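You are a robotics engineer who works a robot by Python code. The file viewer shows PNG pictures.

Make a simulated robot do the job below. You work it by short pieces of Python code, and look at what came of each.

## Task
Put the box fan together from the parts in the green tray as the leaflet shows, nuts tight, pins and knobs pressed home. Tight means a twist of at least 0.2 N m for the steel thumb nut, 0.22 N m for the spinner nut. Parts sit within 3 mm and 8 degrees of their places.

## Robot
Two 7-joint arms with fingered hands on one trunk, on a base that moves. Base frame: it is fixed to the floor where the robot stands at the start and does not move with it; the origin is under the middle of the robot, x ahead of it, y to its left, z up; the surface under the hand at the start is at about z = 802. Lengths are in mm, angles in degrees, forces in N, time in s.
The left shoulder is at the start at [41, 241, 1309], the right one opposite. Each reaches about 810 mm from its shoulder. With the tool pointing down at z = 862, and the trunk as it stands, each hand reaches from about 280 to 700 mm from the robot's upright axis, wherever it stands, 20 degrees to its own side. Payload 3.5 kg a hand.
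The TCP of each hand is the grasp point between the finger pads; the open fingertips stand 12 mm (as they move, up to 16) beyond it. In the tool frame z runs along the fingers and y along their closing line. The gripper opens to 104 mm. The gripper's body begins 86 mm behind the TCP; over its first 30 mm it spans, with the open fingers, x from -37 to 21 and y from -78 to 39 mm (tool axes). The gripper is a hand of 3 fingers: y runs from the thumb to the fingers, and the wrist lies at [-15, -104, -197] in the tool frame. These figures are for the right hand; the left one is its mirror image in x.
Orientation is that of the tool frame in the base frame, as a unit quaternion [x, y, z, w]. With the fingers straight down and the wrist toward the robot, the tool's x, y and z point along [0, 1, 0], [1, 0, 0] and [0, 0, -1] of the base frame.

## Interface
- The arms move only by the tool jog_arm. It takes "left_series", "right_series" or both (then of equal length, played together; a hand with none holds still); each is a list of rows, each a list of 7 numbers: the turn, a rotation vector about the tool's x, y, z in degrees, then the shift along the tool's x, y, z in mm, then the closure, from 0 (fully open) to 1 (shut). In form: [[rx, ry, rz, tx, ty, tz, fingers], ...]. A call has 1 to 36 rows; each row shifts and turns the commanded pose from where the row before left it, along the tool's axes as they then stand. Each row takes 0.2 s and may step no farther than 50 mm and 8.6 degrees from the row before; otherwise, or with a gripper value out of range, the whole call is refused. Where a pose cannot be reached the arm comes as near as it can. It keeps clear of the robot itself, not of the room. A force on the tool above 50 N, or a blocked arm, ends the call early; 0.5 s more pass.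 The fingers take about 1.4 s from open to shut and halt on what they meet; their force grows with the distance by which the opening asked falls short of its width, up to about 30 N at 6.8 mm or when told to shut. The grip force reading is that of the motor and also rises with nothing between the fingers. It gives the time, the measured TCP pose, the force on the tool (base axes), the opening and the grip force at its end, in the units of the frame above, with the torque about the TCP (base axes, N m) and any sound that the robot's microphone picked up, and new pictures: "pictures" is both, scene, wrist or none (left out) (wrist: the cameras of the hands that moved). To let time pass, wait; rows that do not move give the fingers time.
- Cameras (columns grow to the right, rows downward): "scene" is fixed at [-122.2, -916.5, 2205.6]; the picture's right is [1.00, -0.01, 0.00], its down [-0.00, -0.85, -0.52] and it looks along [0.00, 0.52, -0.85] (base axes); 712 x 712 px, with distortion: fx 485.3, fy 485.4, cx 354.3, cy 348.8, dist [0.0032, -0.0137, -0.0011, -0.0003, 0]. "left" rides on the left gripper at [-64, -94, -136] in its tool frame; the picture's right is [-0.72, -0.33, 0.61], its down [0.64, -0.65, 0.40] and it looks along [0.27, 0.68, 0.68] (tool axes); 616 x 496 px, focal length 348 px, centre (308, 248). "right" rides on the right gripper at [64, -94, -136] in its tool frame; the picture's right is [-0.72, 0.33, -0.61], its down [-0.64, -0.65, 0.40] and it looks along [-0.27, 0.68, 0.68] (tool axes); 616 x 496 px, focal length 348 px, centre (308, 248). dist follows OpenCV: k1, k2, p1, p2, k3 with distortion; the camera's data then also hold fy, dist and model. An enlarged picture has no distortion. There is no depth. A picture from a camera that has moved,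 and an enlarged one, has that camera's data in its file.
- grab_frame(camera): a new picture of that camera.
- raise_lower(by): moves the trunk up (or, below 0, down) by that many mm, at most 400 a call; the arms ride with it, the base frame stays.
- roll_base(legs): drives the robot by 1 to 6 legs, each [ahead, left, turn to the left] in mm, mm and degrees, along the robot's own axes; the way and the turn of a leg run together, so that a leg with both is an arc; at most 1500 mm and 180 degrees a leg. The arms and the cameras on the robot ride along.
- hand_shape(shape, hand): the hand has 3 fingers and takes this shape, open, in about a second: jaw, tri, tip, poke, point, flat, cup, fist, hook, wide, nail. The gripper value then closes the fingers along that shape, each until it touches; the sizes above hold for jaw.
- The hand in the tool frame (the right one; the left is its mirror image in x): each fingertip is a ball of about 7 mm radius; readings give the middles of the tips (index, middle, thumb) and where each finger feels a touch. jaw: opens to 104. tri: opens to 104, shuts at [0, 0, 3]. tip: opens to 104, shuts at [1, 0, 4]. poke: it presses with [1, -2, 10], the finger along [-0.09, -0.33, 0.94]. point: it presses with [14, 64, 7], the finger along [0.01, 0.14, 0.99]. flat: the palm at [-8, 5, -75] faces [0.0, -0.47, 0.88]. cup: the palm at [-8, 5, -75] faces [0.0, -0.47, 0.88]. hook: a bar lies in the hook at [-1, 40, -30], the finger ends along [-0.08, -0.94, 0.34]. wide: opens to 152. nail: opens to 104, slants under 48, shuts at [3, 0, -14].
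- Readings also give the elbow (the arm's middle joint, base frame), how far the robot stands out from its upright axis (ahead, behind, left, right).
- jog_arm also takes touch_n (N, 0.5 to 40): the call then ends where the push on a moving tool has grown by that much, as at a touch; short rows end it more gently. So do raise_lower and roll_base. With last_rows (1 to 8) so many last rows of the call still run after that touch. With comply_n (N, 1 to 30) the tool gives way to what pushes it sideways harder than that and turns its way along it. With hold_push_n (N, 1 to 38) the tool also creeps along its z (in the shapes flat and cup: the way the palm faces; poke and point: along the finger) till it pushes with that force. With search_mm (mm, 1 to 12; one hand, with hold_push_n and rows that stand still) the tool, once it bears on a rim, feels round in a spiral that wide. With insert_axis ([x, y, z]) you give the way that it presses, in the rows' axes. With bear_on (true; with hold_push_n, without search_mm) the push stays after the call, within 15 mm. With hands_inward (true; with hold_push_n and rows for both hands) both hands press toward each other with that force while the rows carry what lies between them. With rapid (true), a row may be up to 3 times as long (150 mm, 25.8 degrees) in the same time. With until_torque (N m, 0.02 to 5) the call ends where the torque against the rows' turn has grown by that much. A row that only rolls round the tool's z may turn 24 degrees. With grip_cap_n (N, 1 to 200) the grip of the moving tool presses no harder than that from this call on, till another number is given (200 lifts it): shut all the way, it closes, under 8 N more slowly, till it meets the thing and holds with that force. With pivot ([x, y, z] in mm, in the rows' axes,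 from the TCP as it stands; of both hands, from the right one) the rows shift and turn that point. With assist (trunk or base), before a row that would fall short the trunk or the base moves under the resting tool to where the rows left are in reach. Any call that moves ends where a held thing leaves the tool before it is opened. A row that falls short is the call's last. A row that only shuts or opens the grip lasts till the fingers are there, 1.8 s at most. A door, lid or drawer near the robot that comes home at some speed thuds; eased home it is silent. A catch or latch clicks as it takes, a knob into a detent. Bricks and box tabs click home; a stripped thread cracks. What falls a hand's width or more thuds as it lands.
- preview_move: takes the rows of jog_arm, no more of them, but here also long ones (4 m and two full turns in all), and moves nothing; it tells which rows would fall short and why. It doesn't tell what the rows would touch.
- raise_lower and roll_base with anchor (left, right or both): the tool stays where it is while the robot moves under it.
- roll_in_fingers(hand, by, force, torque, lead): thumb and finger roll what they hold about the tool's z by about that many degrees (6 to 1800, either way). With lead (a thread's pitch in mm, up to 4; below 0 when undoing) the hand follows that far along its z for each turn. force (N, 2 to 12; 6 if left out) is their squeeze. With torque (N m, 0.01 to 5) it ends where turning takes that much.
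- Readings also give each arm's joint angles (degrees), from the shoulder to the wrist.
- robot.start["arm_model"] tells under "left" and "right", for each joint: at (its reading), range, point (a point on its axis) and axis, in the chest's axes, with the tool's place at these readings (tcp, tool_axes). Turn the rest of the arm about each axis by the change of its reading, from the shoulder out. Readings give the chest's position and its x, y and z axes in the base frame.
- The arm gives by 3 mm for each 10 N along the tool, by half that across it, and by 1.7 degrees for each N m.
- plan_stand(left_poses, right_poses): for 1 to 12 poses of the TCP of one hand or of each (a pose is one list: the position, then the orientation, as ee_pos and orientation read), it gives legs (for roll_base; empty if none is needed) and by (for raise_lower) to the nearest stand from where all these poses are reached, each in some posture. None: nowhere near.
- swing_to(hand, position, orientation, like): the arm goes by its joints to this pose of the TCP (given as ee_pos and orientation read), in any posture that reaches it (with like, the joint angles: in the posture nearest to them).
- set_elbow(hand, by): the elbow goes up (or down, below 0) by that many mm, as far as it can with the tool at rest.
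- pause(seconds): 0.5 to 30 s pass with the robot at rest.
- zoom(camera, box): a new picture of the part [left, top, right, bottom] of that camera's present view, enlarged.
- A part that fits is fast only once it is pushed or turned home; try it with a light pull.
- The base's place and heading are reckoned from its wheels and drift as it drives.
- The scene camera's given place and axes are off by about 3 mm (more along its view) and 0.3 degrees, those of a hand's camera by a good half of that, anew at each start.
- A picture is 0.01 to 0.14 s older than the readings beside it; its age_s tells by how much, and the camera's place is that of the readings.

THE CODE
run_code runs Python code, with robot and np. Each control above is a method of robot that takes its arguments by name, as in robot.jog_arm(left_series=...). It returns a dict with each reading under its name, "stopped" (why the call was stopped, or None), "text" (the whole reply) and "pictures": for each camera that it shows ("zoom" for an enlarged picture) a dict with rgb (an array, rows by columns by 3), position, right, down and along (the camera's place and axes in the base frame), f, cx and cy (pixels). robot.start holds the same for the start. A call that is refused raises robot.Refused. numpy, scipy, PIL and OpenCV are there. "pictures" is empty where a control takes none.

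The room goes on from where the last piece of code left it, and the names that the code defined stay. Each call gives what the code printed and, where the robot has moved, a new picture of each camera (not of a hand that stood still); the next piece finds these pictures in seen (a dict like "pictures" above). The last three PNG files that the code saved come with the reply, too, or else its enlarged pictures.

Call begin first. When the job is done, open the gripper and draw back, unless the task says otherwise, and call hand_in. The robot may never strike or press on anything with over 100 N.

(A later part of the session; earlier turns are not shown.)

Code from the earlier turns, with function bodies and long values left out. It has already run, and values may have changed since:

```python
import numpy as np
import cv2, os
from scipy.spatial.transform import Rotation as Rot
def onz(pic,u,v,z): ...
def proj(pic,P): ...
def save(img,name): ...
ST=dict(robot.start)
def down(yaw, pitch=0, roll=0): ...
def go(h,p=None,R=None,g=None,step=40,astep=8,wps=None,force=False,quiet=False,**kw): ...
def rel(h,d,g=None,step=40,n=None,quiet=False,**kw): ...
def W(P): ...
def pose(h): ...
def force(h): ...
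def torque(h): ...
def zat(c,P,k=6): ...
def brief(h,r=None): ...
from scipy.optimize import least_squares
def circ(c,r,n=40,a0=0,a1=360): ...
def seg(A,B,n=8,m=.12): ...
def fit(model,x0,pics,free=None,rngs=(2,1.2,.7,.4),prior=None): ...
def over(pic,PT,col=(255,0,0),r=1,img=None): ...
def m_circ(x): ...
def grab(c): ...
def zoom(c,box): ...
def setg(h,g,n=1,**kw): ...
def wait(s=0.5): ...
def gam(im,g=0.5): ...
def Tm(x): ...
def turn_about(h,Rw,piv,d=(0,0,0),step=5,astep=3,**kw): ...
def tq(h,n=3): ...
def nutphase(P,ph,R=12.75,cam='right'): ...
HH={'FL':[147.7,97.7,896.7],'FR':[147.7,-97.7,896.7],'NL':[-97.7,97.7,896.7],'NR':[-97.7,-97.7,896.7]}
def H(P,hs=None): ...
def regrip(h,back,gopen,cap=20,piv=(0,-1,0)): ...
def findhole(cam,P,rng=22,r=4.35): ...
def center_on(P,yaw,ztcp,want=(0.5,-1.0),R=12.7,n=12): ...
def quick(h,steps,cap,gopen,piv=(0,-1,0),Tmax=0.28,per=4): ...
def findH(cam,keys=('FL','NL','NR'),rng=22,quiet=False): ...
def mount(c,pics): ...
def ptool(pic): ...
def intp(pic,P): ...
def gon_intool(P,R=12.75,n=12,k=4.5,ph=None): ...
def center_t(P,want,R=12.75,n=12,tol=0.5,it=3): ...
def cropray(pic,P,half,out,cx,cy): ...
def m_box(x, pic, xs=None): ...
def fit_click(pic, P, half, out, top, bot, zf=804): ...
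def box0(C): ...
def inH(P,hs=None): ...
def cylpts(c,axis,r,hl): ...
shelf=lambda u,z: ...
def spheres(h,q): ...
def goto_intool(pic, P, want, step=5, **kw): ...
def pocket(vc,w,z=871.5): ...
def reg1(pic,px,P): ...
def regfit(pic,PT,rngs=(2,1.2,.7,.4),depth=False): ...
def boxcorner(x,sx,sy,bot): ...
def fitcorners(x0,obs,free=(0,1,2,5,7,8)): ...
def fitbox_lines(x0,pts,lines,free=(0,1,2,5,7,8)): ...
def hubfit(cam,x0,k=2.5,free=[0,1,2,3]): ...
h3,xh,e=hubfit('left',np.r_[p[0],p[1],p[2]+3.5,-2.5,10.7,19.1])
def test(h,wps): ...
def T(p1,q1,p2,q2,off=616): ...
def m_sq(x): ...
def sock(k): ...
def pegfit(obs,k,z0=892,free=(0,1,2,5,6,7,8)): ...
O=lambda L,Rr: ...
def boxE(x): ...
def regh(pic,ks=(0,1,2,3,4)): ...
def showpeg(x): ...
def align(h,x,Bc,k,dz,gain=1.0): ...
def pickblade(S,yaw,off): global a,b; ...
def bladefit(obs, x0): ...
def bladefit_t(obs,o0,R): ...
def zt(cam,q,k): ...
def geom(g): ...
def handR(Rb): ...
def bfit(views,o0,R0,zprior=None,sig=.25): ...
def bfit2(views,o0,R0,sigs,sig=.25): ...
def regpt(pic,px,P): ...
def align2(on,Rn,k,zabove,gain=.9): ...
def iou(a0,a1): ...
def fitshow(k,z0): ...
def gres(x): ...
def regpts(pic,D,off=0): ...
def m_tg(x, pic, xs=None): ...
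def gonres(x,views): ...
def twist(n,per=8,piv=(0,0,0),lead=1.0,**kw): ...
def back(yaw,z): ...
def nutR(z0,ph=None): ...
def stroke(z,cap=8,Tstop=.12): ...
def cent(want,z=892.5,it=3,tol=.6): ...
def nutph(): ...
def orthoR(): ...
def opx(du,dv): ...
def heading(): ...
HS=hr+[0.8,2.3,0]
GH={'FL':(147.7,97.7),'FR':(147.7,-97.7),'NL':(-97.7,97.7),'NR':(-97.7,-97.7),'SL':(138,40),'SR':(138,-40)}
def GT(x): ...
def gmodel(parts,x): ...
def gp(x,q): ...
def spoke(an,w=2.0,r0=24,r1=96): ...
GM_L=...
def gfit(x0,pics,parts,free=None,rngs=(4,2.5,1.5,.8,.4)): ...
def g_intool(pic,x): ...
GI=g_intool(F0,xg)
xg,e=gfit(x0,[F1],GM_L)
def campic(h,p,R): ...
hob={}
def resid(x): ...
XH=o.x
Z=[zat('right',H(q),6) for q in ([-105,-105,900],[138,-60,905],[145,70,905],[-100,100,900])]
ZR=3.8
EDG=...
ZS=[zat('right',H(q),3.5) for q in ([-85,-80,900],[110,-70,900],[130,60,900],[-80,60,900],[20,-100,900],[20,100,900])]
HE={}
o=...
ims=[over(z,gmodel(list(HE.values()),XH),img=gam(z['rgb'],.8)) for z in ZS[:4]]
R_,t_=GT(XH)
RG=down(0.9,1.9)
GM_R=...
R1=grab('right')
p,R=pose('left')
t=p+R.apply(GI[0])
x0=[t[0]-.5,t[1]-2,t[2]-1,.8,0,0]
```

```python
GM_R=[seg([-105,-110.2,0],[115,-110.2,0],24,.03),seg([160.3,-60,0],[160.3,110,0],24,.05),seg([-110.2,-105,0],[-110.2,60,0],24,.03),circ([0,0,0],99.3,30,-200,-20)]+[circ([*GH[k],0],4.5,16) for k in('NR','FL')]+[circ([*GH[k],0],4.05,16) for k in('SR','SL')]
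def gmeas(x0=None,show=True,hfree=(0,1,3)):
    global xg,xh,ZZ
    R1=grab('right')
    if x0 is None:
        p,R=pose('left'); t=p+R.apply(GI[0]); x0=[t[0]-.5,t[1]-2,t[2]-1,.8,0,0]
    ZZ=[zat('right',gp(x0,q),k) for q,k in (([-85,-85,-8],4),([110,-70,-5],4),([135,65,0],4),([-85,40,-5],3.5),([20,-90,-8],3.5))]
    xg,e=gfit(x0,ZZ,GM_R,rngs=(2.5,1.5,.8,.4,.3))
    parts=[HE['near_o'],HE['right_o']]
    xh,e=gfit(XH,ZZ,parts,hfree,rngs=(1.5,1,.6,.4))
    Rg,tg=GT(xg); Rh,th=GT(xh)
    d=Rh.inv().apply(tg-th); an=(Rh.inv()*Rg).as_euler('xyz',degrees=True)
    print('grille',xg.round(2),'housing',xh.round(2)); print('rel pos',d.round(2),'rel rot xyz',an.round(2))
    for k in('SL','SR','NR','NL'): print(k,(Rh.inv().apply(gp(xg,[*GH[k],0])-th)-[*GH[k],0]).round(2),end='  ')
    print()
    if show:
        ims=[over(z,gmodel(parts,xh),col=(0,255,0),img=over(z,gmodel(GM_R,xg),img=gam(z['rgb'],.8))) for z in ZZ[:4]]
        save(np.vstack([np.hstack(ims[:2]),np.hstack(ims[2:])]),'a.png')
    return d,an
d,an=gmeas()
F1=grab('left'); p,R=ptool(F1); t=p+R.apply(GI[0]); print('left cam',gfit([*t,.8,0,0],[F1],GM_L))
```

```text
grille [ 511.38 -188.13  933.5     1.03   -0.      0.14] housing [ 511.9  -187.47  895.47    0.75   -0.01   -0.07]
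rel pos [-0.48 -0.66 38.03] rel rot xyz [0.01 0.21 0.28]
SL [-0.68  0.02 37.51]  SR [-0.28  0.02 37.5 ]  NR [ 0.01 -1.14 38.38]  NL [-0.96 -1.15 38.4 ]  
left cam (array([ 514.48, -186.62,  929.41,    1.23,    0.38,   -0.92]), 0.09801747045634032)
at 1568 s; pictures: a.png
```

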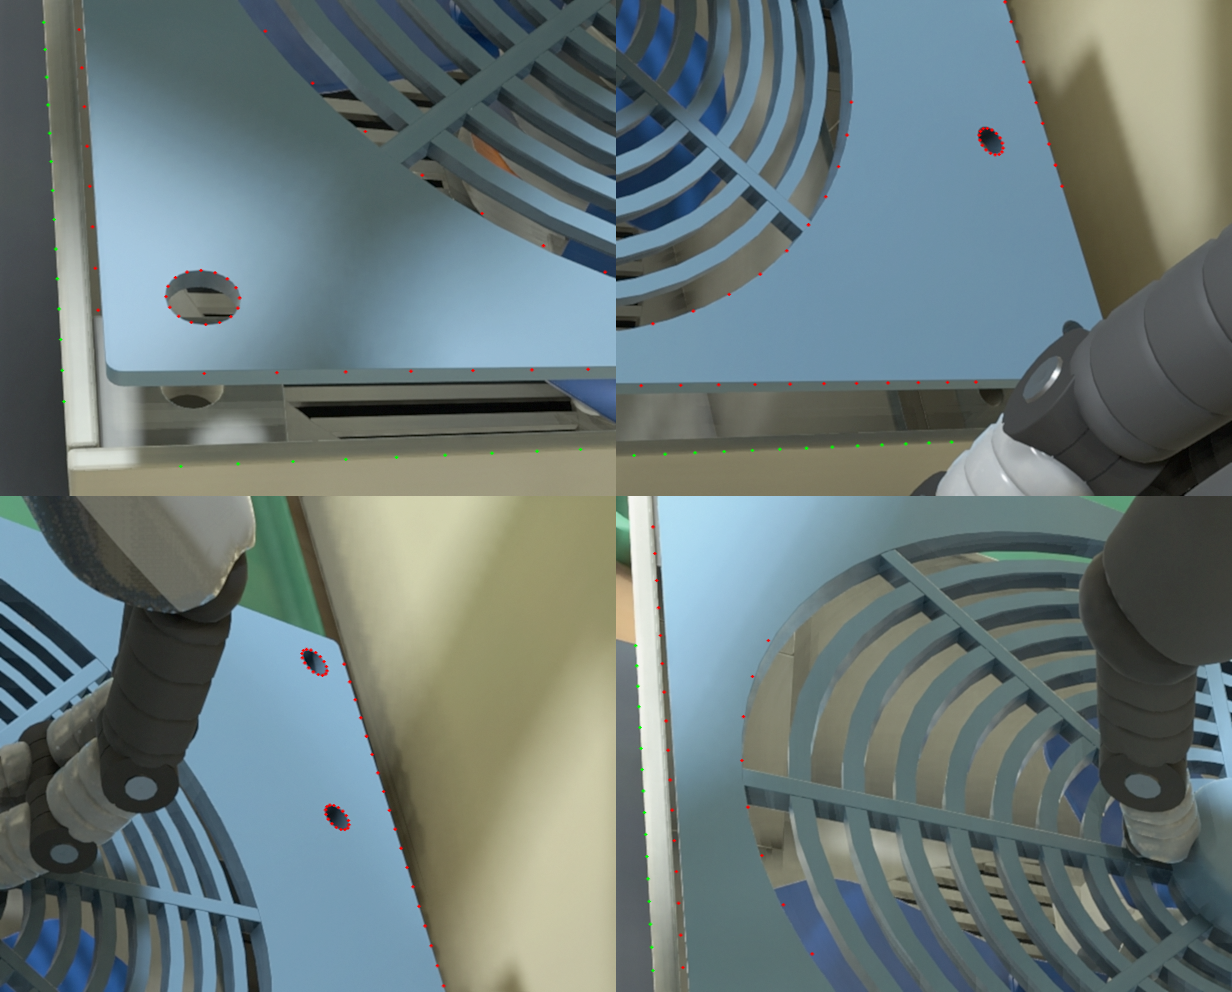

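```python
GM_R[2]=seg([-109.3,-105,0],[-109.3,60,0],24,.03)
def gcorr(d,an,dz,**kw):
    Rw=Rot.from_euler('xyz',-an,degrees=True); piv=pose('left')[0]+[0,0,-12]
    return turn_about('left',Rw,piv,d=[-d[0],-d[1],dz],step=3,**kw)
gcorr(d,an,-15); wait(.6)
d,an=gmeas()
```

```text
left t=1569.4 p=[ 513.61 -183.17  930.1 ] ypr=[0.51 2.64 0.11] F=[-0.9  0.2 -1.6] T=[-0.01  0.03 -0.03] w=29.3 gf=19.8 elb=[ 456.   96. 1183.]
  left_touch: [[-9.8, 18.0, 3.7], [6.4, 17.0, 4.4], [-1.3, -18.6, 3.2]]
grille [ 511.81 -187.4   918.04    2.37   -0.55   -0.55] housing [ 511.89 -187.29  895.47    0.75   -0.01   -0.07]
rel pos [-0.06 -0.12 22.57] rel rot xyz [-0.54 -0.48  1.62]
SL [-1.25  3.77 23.34]  SR [ 1.01  3.81 24.09]  NR [ 2.75 -2.85 22.67]  NL [-2.77 -2.93 20.84]
at 1570 s; pictures: scene, left, a.png
```

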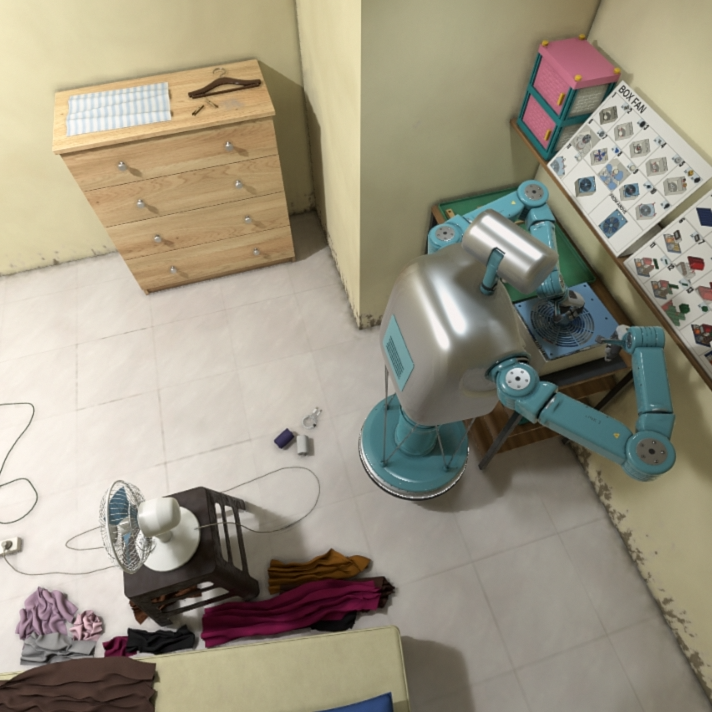

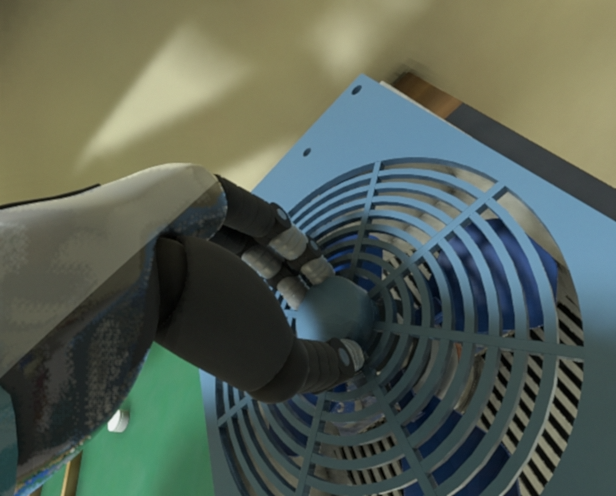

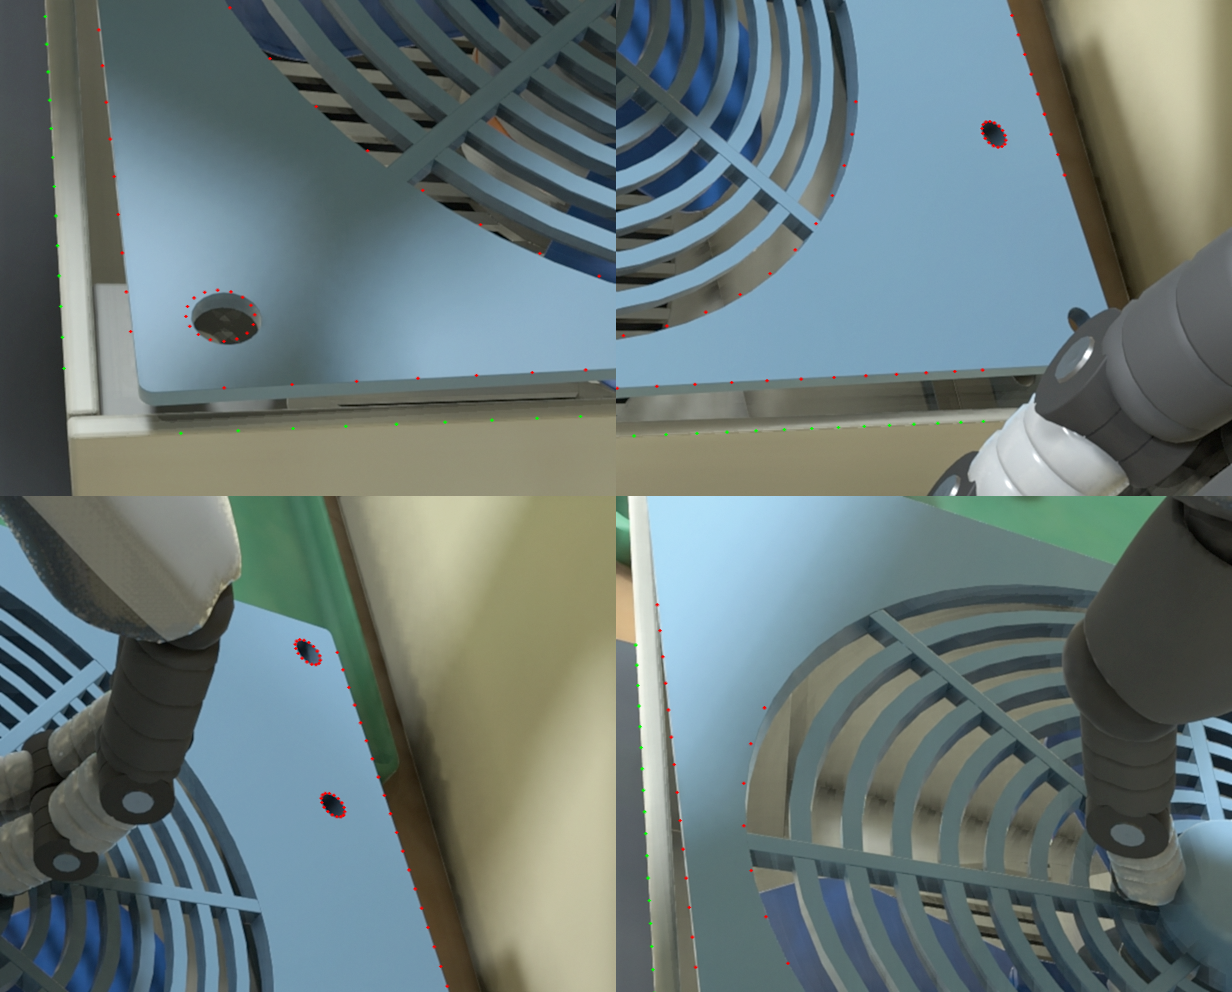

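```python
def lhole():
    F=zoom('left',[290,50,410,170]); g=cv2.cvtColor(F['rgb'],cv2.COLOR_RGB2GRAY).astype(np.float32)
    g=cv2.GaussianBlur(g,(0,0),6)-cv2.GaussianBlur(g,(0,0),18)
    sub=g[110:230,260:400]; j,i=np.unravel_index(sub.argmin(),sub.shape); return i+260,j+110,F
for i in range(8):
    wait(.5+0.07*i); u,v,F=lhole(); print(ST['time_s'],u,v,ST['left_grip_width'],ST['left_fingertips'])
save(F['rgb'],'a.png')
```

```text
1570.5 326 174 29.0 [[-8.9, 23.4, 4.3], [9.4, 21.4, 3.7], [-2.1, -24.5, 2.8]]
1571.1 333 171 29.0 [[-8.9, 23.4, 4.3], [9.4, 21.4, 3.7], [-1.3, -24.9, 3.2]]
1571.7 333 171 29.0 [[-8.9, 23.4, 4.3], [9.4, 21.4, 3.7], [-1.3, -24.9, 3.2]]
1572.4 357 161 28.8 [[-8.9, 23.4, 4.3], [9.4, 21.4, 3.7], [0.0, -24.6, 3.1]]
1573.2 357 161 28.8 [[-8.9, 23.4, 4.3], [9.4, 21.4, 3.7], [0.0, -24.6, 3.1]]
1574.1 357 161 28.8 [[-8.9, 23.4, 4.3], [9.4, 21.4, 3.7], [0.0, -24.6, 3.1]]
1575.0 357 161 28.9 [[-8.9, 23.4, 4.3], [9.4, 21.4, 3.7], [0.0, -24.6, 3.1]]
1576.0 344 164 29.0 [[-8.3, 22.9, 3.9], [9.4, 21.4, 3.7], [0.0, -24.6, 3.1]]
at 1576 s; pictures: scene, a.png
```

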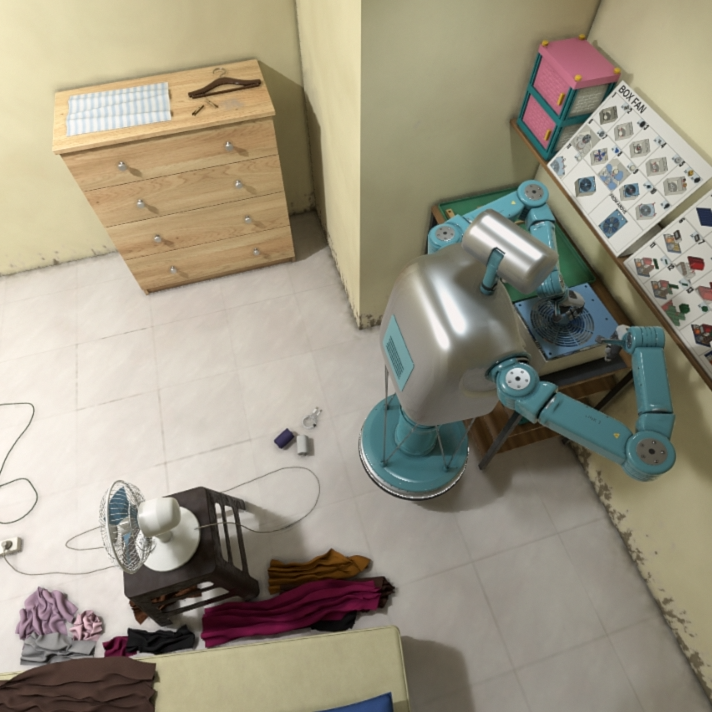

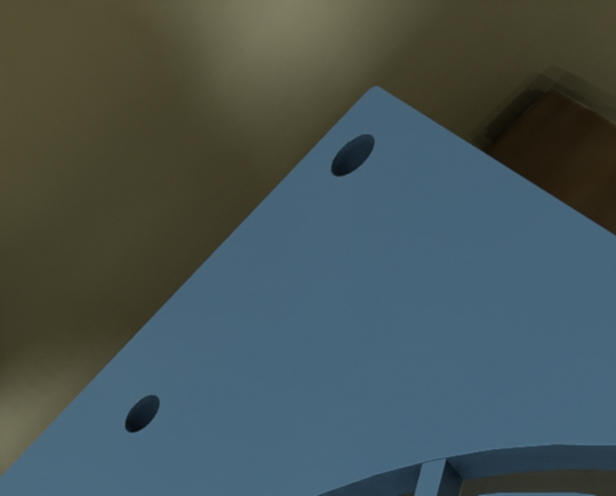

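```python
setg('left',1.0,grip_cap_n=15)
for i in range(8):
    wait(.7); u,v,F=lhole(); print(ST['time_s'],u,v,ST['left_grip_width'],ST['left_grip_force'],ST['left_fingertips'])
d,an=gmeas(xg-[0,0,0,1,0,0])
print(lhole()[:2])
```

```text
w 28.4 gf 15.2 tips [[-8.8, 23.1, 3.9], [7.9, 21.2, 3.9], [0.0, -24.6, 3.1]] {'left_mean force': [0.1, 0.07, -1.35], 'left_touch': [[-8.0, 18.0, 4.2], [5.5, 17.6, 4.1], [-0.4, -19.2, 2.8]], 'right_mean force': [-0.44, -0.15, 0.31]}
1577.3 357 158 28.9 15.0 [[-9.4, 22.8, 3.6], [7.9, 21.2, 3.9], [0.0, -24.6, 3.1]]
1578.0 357 159 28.9 15.6 [[-9.4, 22.8, 3.6], [7.9, 21.2, 3.9], [0.0, -24.6, 3.1]]
1578.7 357 159 28.9 14.8 [[-9.4, 22.8, 3.6], [7.9, 21.2, 3.9], [0.0, -24.6, 3.1]]
1579.4 357 159 28.9 14.6 [[-9.4, 22.8, 3.6], [7.9, 21.2, 3.9], [0.0, -24.6, 3.1]]
1580.1 357 159 28.9 14.8 [[-9.4, 22.8, 3.6], [7.9, 21.2, 3.9], [0.0, -24.6, 3.1]]
1580.8 357 159 28.9 15.6 [[-9.4, 22.8, 3.6], [7.9, 21.2, 3.9], [0.0, -24.6, 3.1]]
1581.5 357 159 28.9 15.0 [[-9.4, 22.8, 3.6], [7.9, 21.2, 3.9], [0.0, -24.6, 3.1]]
1582.2 357 159 28.9 15.0 [[-9.4, 22.8, 3.6], [7.9, 21.2, 3.9], [0.0, -24.6, 3.1]]
grille [ 511.73 -186.51  917.31    0.19   -0.62   -0.69] housing [ 511.91 -187.38  895.47    0.74   -0.01   -0.07]
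rel pos [-0.13  0.87 21.83] rel rot xyz [-0.61 -0.62 -0.55]
SL [ 0.24 -0.46 22.89]  SR [-0.54 -0.45 23.74]  NR [-1.07  1.82 21.82]  NL [ 0.83  1.8  19.75]  
(np.int64(357), np.int64(159))
at 1582 s; pictures: scene, a.png
```

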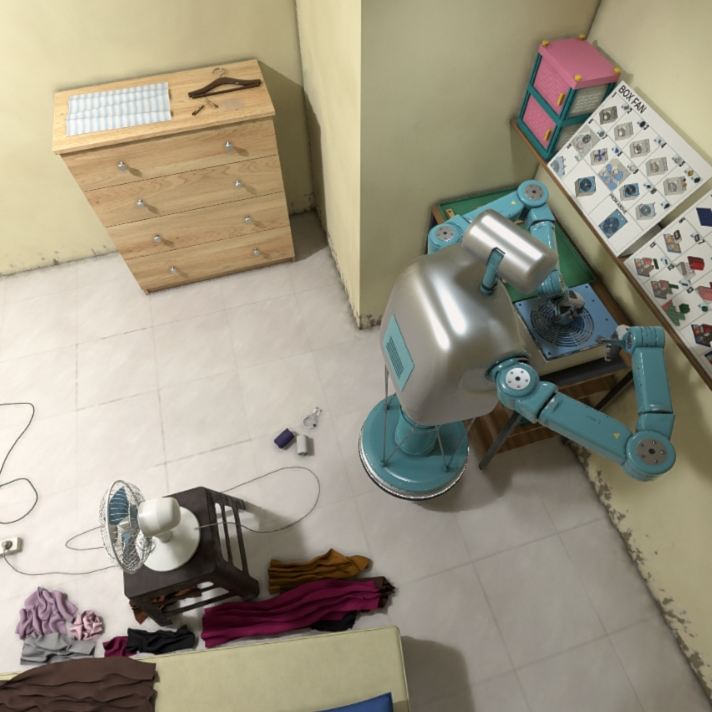

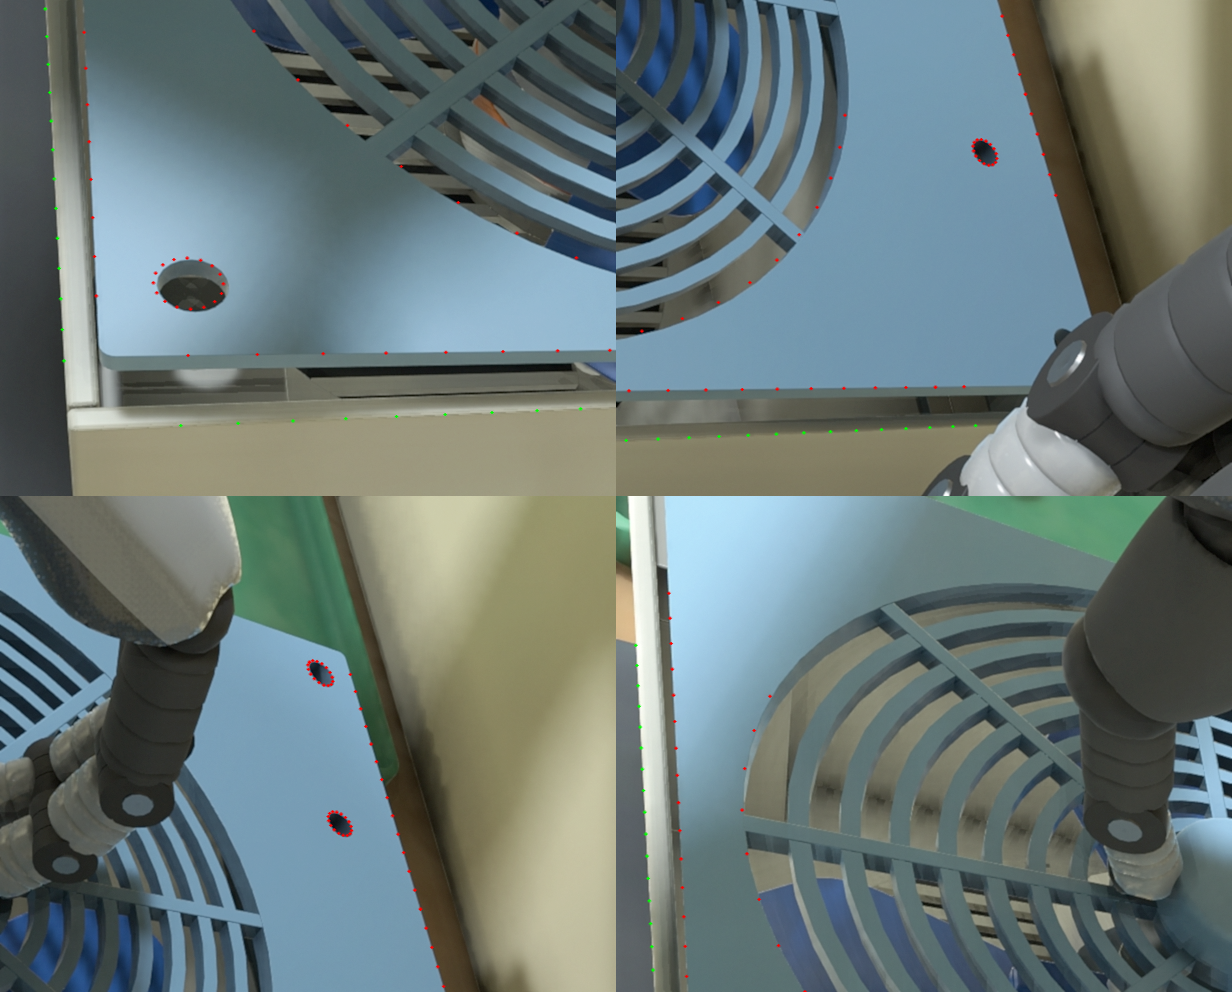

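```python
GM_R=[seg([-105,-110.0,0],[115,-110.0,0],16,.03),seg([160.0,-60,0],[160.0,110,0],16,.05),circ([0,0,0],99.0,20,-200,-20)]+[circ([*GH[k],0],4.5,24) for k in('NR','FL')]+[circ([*GH[k],0],4.05,24) for k in('SR','SL')]
d,an=gmeas(xg)
for k in ('NR','FL','SR','SL'):
    P=gp(xg,[*GH[k],0]); pic=zat('right',P,6); xx,e=fit(m_circ,[*P,4.3],[pic],[0,1,3],(1.2,.7,.4)); print(k,(xx[:3]-P).round(2),xx[3].round(2))
```

```text
grille [ 512.47 -186.11  915.96    0.1    -0.61   -1.01] housing [ 511.91 -187.41  895.47    0.73   -0.01   -0.07]
rel pos [ 0.6   1.29 20.49] rel rot xyz [-0.6  -0.93 -0.63]
SL [ 1.02 -0.24 22.31]  SR [ 0.12 -0.23 23.15]  NR [-0.48  2.38 19.92]  NL [ 1.71  2.36 17.87]  
NR [ 0.08 -0.04  0.  ] 4.62
FL [0.02 0.22 0.  ] 4.44
SR [-0.14  0.01  0.  ] 4.09
SL [-0.18 -0.01  0.  ] 4.07
at 1582 s; pictures: a.png
```

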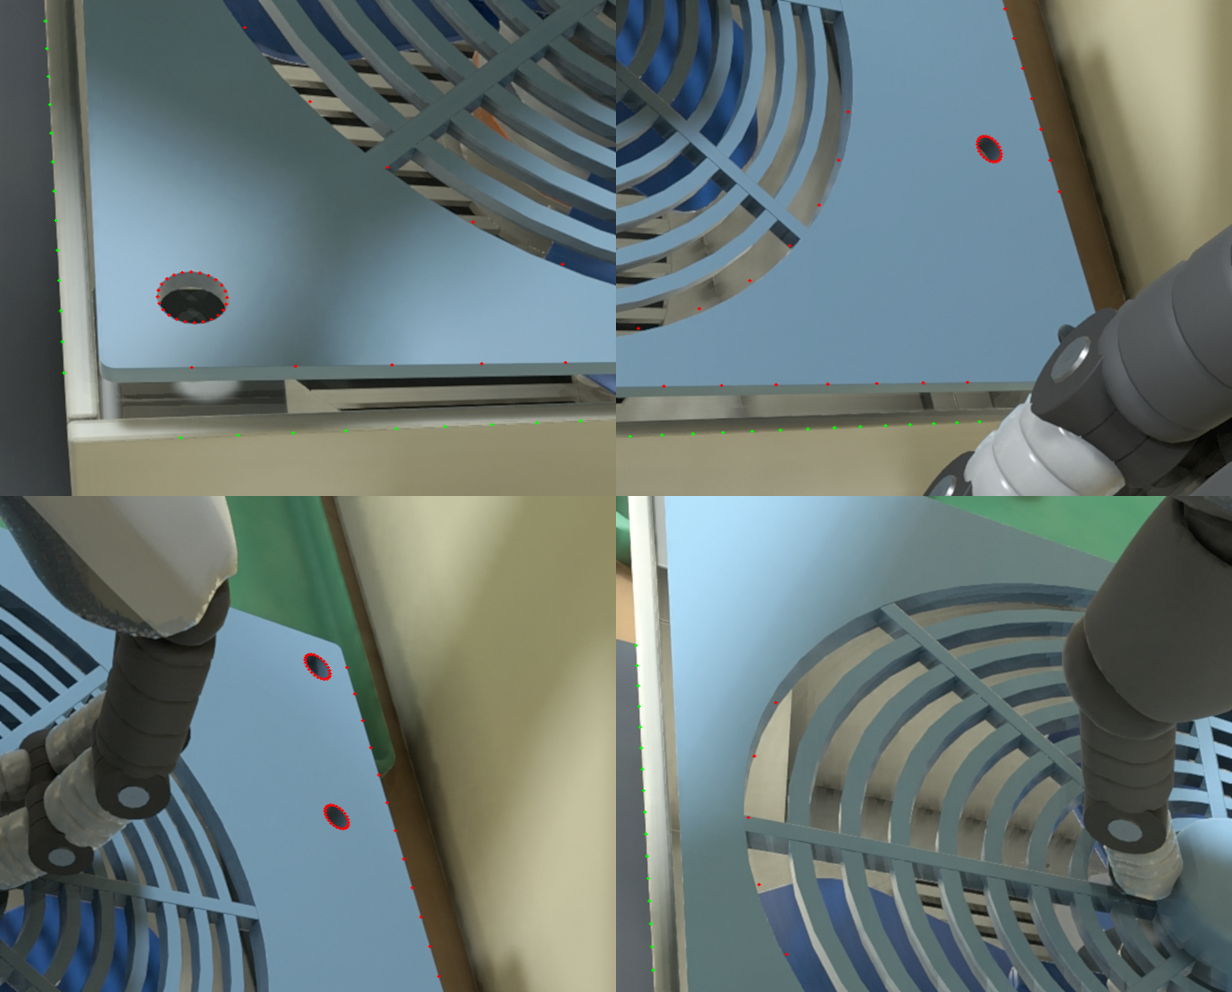

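```python
gcorr(np.array([0.2,1.1,0]),np.array([-0.5,-0.7,-0.55]),-0.5); wait(.6)
print(lhole()[:2])
d,an=gmeas(xg+[-.2,-1.1,0,.55,.5,.7])
```

```text
left t=1582.8 p=[ 512.59 -185.99  930.5 ] ypr=[1.24 1.7  0.4 ] F=[ 0.8 -0.9 -1.7] T=[-0.01  0.07  0.03] w=28.9 gf=14.5 elb=[ 456.   93. 1186.]
  left_touch: [[-7.9, 18.8, 4.9], [6.3, 16.9, 5.2], [-1.3, -18.9, 2.8]]
(np.int64(358), np.int64(158))
grille [ 511.61 -187.42  915.68    0.94   -0.36   -0.04] housing [ 511.89 -187.4   895.47    0.75   -0.01   -0.07]
rel pos [-0.25 -0.02 20.2 ] rel rot xyz [-0.34  0.03  0.2 ]
SL [-0.39  0.46 19.88]  SR [-0.11  0.46 20.36]  NR [ 0.09 -0.35 20.85]  NL [-0.59 -0.36 19.67]
at 1583 s; pictures: scene, a.png
```

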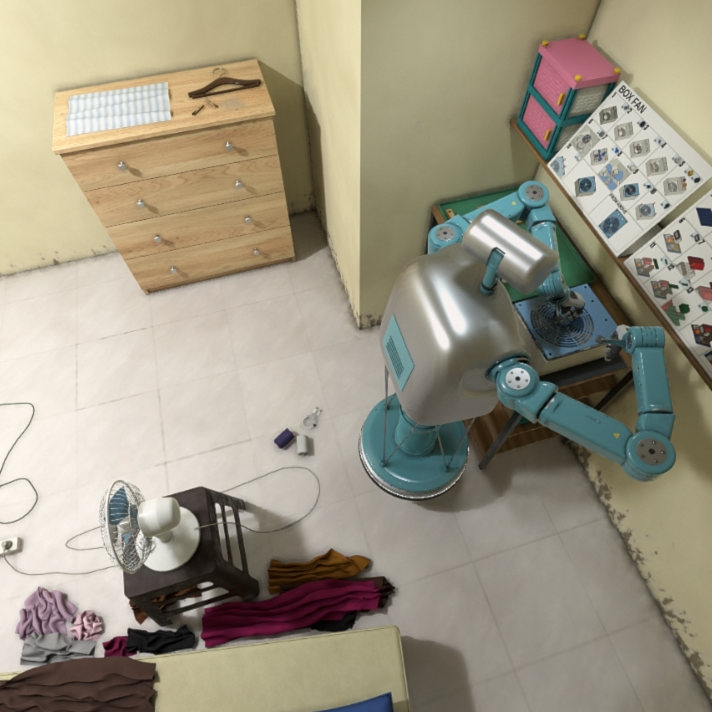

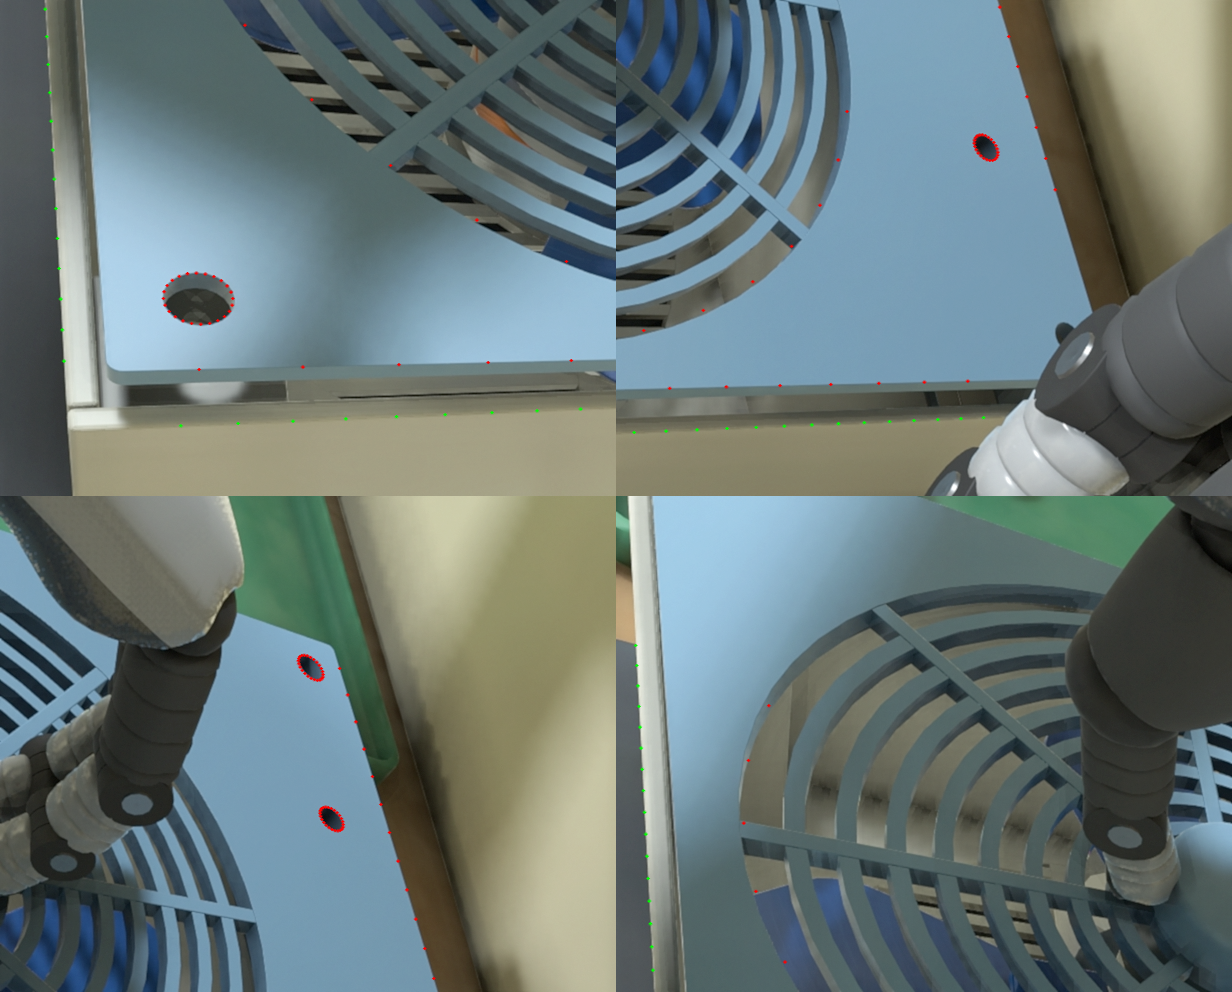

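```python
r=rel('left',[0.6,-0.2,-8],step=.8,touch_n=2); wait(.6)
print(lhole()[:2])
d,an=gmeas(xg+[.6,-.2,-8,0,0,0])
```

```text
left t=1585.8 p=[ 513.95 -185.24  921.8 ] ypr=[1.24 1.72 0.56] F=[-0.6 -0.7 -2.1] T=[-0.01  0.05 -0.02] w=29.2 gf=14.9 elb=[ 456.   96. 1177.]
  left_touch: [[-8.4, 17.9, 4.0], [6.6, 16.1, 3.6], [-1.0, -18.8, 3.0]]
(np.int64(345), np.int64(163))
grille [ 512.76 -187.43  907.82    1.63   -0.25   -0.26] housing [ 511.89 -187.24  895.47    0.75   -0.01   -0.07]
rel pos [ 0.88 -0.2  12.34] rel rot xyz [-0.24 -0.19  0.88]
SL [ 0.25  1.92 12.63]  SR [ 1.48  1.93 12.96]  NR [ 2.4  -1.69 12.43]  NL [-0.61 -1.72 11.6 ]
at 1586 s; pictures: scene, left, a.png
```

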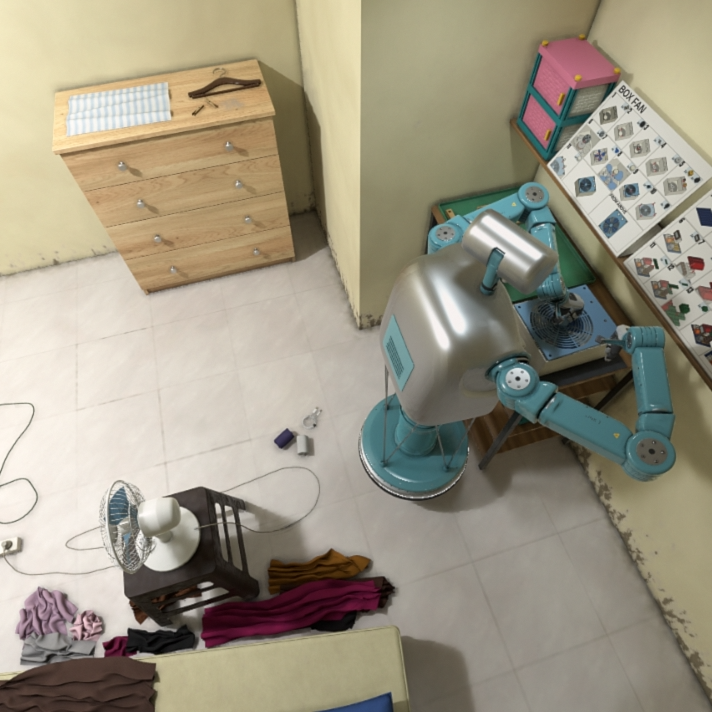

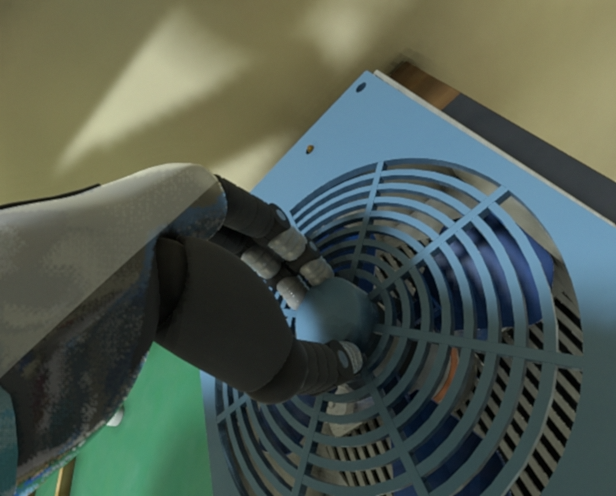

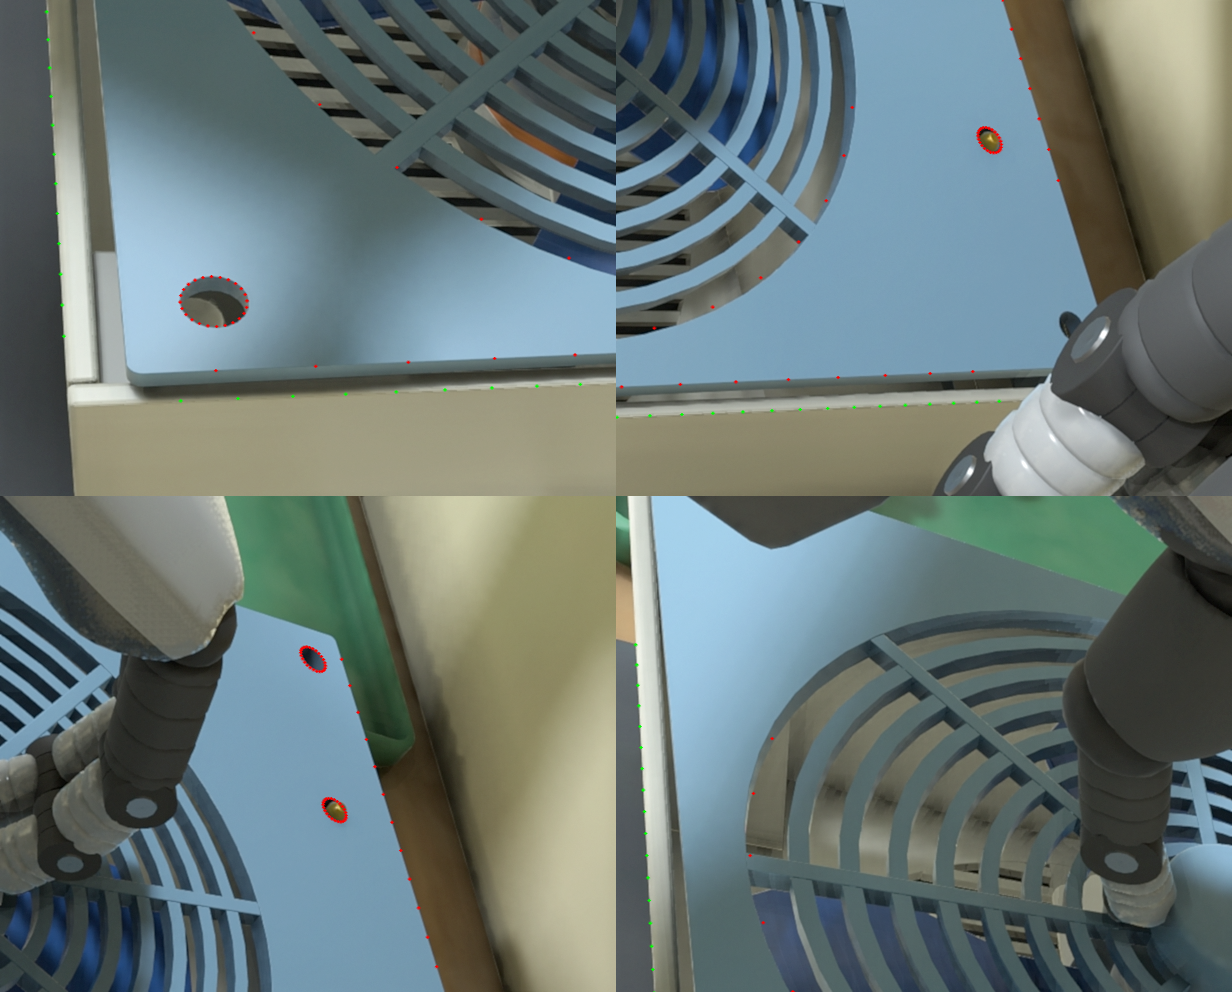

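```python
gcorr(np.array([0.8,-0.2,0]),np.array([-0.2,-0.2,0.8]),-3.5,touch_n=2); wait(.6)
print(lhole()[:2])
d,an=gmeas(xg+[-.8,.2,-3.5,-.8,.2,.2])
```

```text
left t=1587.2 p=[ 513.81 -184.26  919.8 ] ypr=[0.83 1.54 0.43] F=[-0.2 -0.9 -2.6] T=[-0.    0.02 -0.06] w=29.2 gf=15.2 elb=[ 453.   96. 1179.]
  left_touch: [[-9.0, 17.6, 4.7], [6.3, 16.3, 4.0], [-1.5, -19.6, 3.0]]
(np.int64(352), np.int64(165))
grille [ 511.63 -187.31  907.4     0.87   -0.12    0.38] housing [ 511.91 -187.18  895.47    0.75   -0.01   -0.07]
rel pos [-0.27 -0.13 11.92] rel rot xyz [-0.11  0.45  0.13]
SL [-0.36  0.17 10.75]  SR [-0.18  0.18 10.91]  NR [-0.04 -0.35 12.89]  NL [-0.49 -0.35 12.5 ]
at 1588 s; pictures: scene, a.png
```

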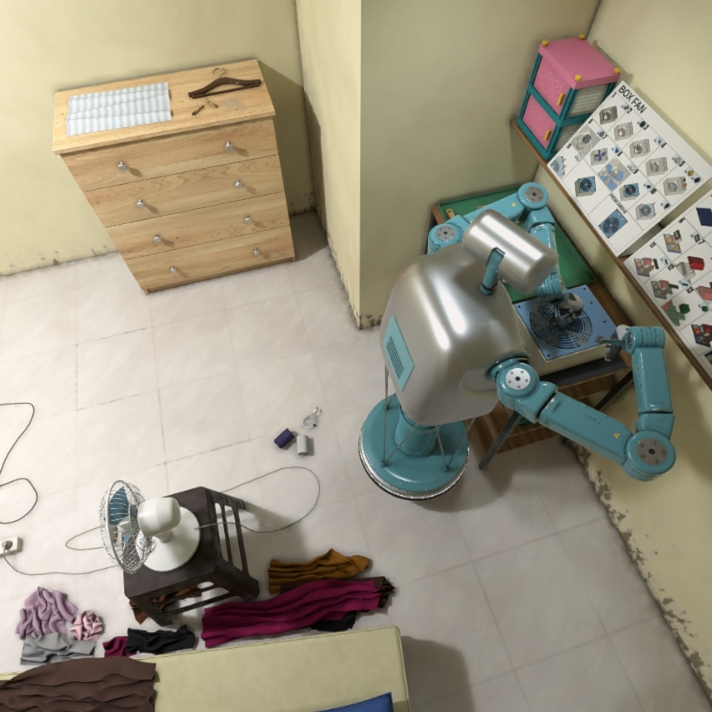

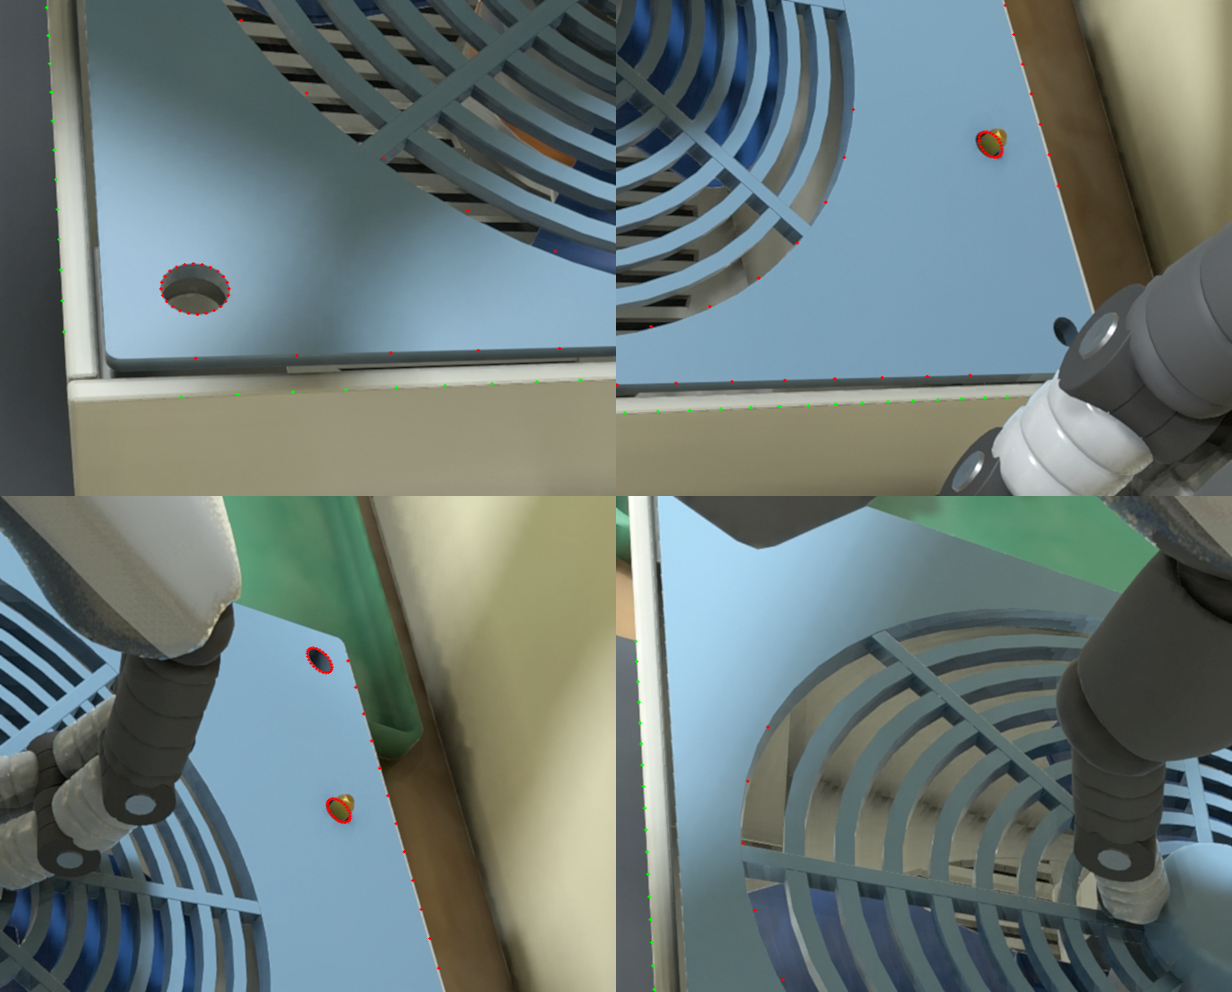

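```python
r=rel('left',[0.2,0.2,-12],step=.8,touch_n=3.5); wait(.6)
print(lhole()[:2],W(ST['left_mean force']),torque('left'))
d,an=gmeas([XH[0],XH[1],XH[2]+4,XH[3],0,0])
```

```text
left t=1590.0 p=[ 513.17 -184.7   914.2 ] ypr=[0.83 1.7  0.4 ] F=[-0.5  0.1  0.1] T=[-0.01  0.    0.02] w=29.6 gf=15.0 elb=[ 459.   95. 1173.]
  STOPPED: stopped in row 8 (left hand): the force on the tool changed by as much as was asked; the commanded pose now lies on the row's line, as far along as the tool got
  left_touch: [[-8.1, 17.6, 3.5], [7.5, 16.7, 4.3], [-0.9, -18.3, 2.6]]
  stopped in row 8 (left hand): the force on the tool changed by as much as was asked; the commanded pose now lies on the row's line, as far along as the tool got
(np.int64(350), np.int64(160)) [0.03 0.08 0.39] [-0.   -0.01  0.03]
grille [ 511.05 -187.18  902.86    0.77   -0.4    -0.03] housing [ 511.94 -187.27  895.47    0.75   -0.01   -0.07]
rel pos [-0.87  0.1   7.39] rel rot xyz [-0.39  0.04  0.02]
SL [-0.89  0.15  7.02]  SR [-0.86  0.15  7.56]  NR [-0.84  0.07  8.12]  NL [-0.91  0.06  6.79]
at 1591 s; pictures: scene, left, a.png
```

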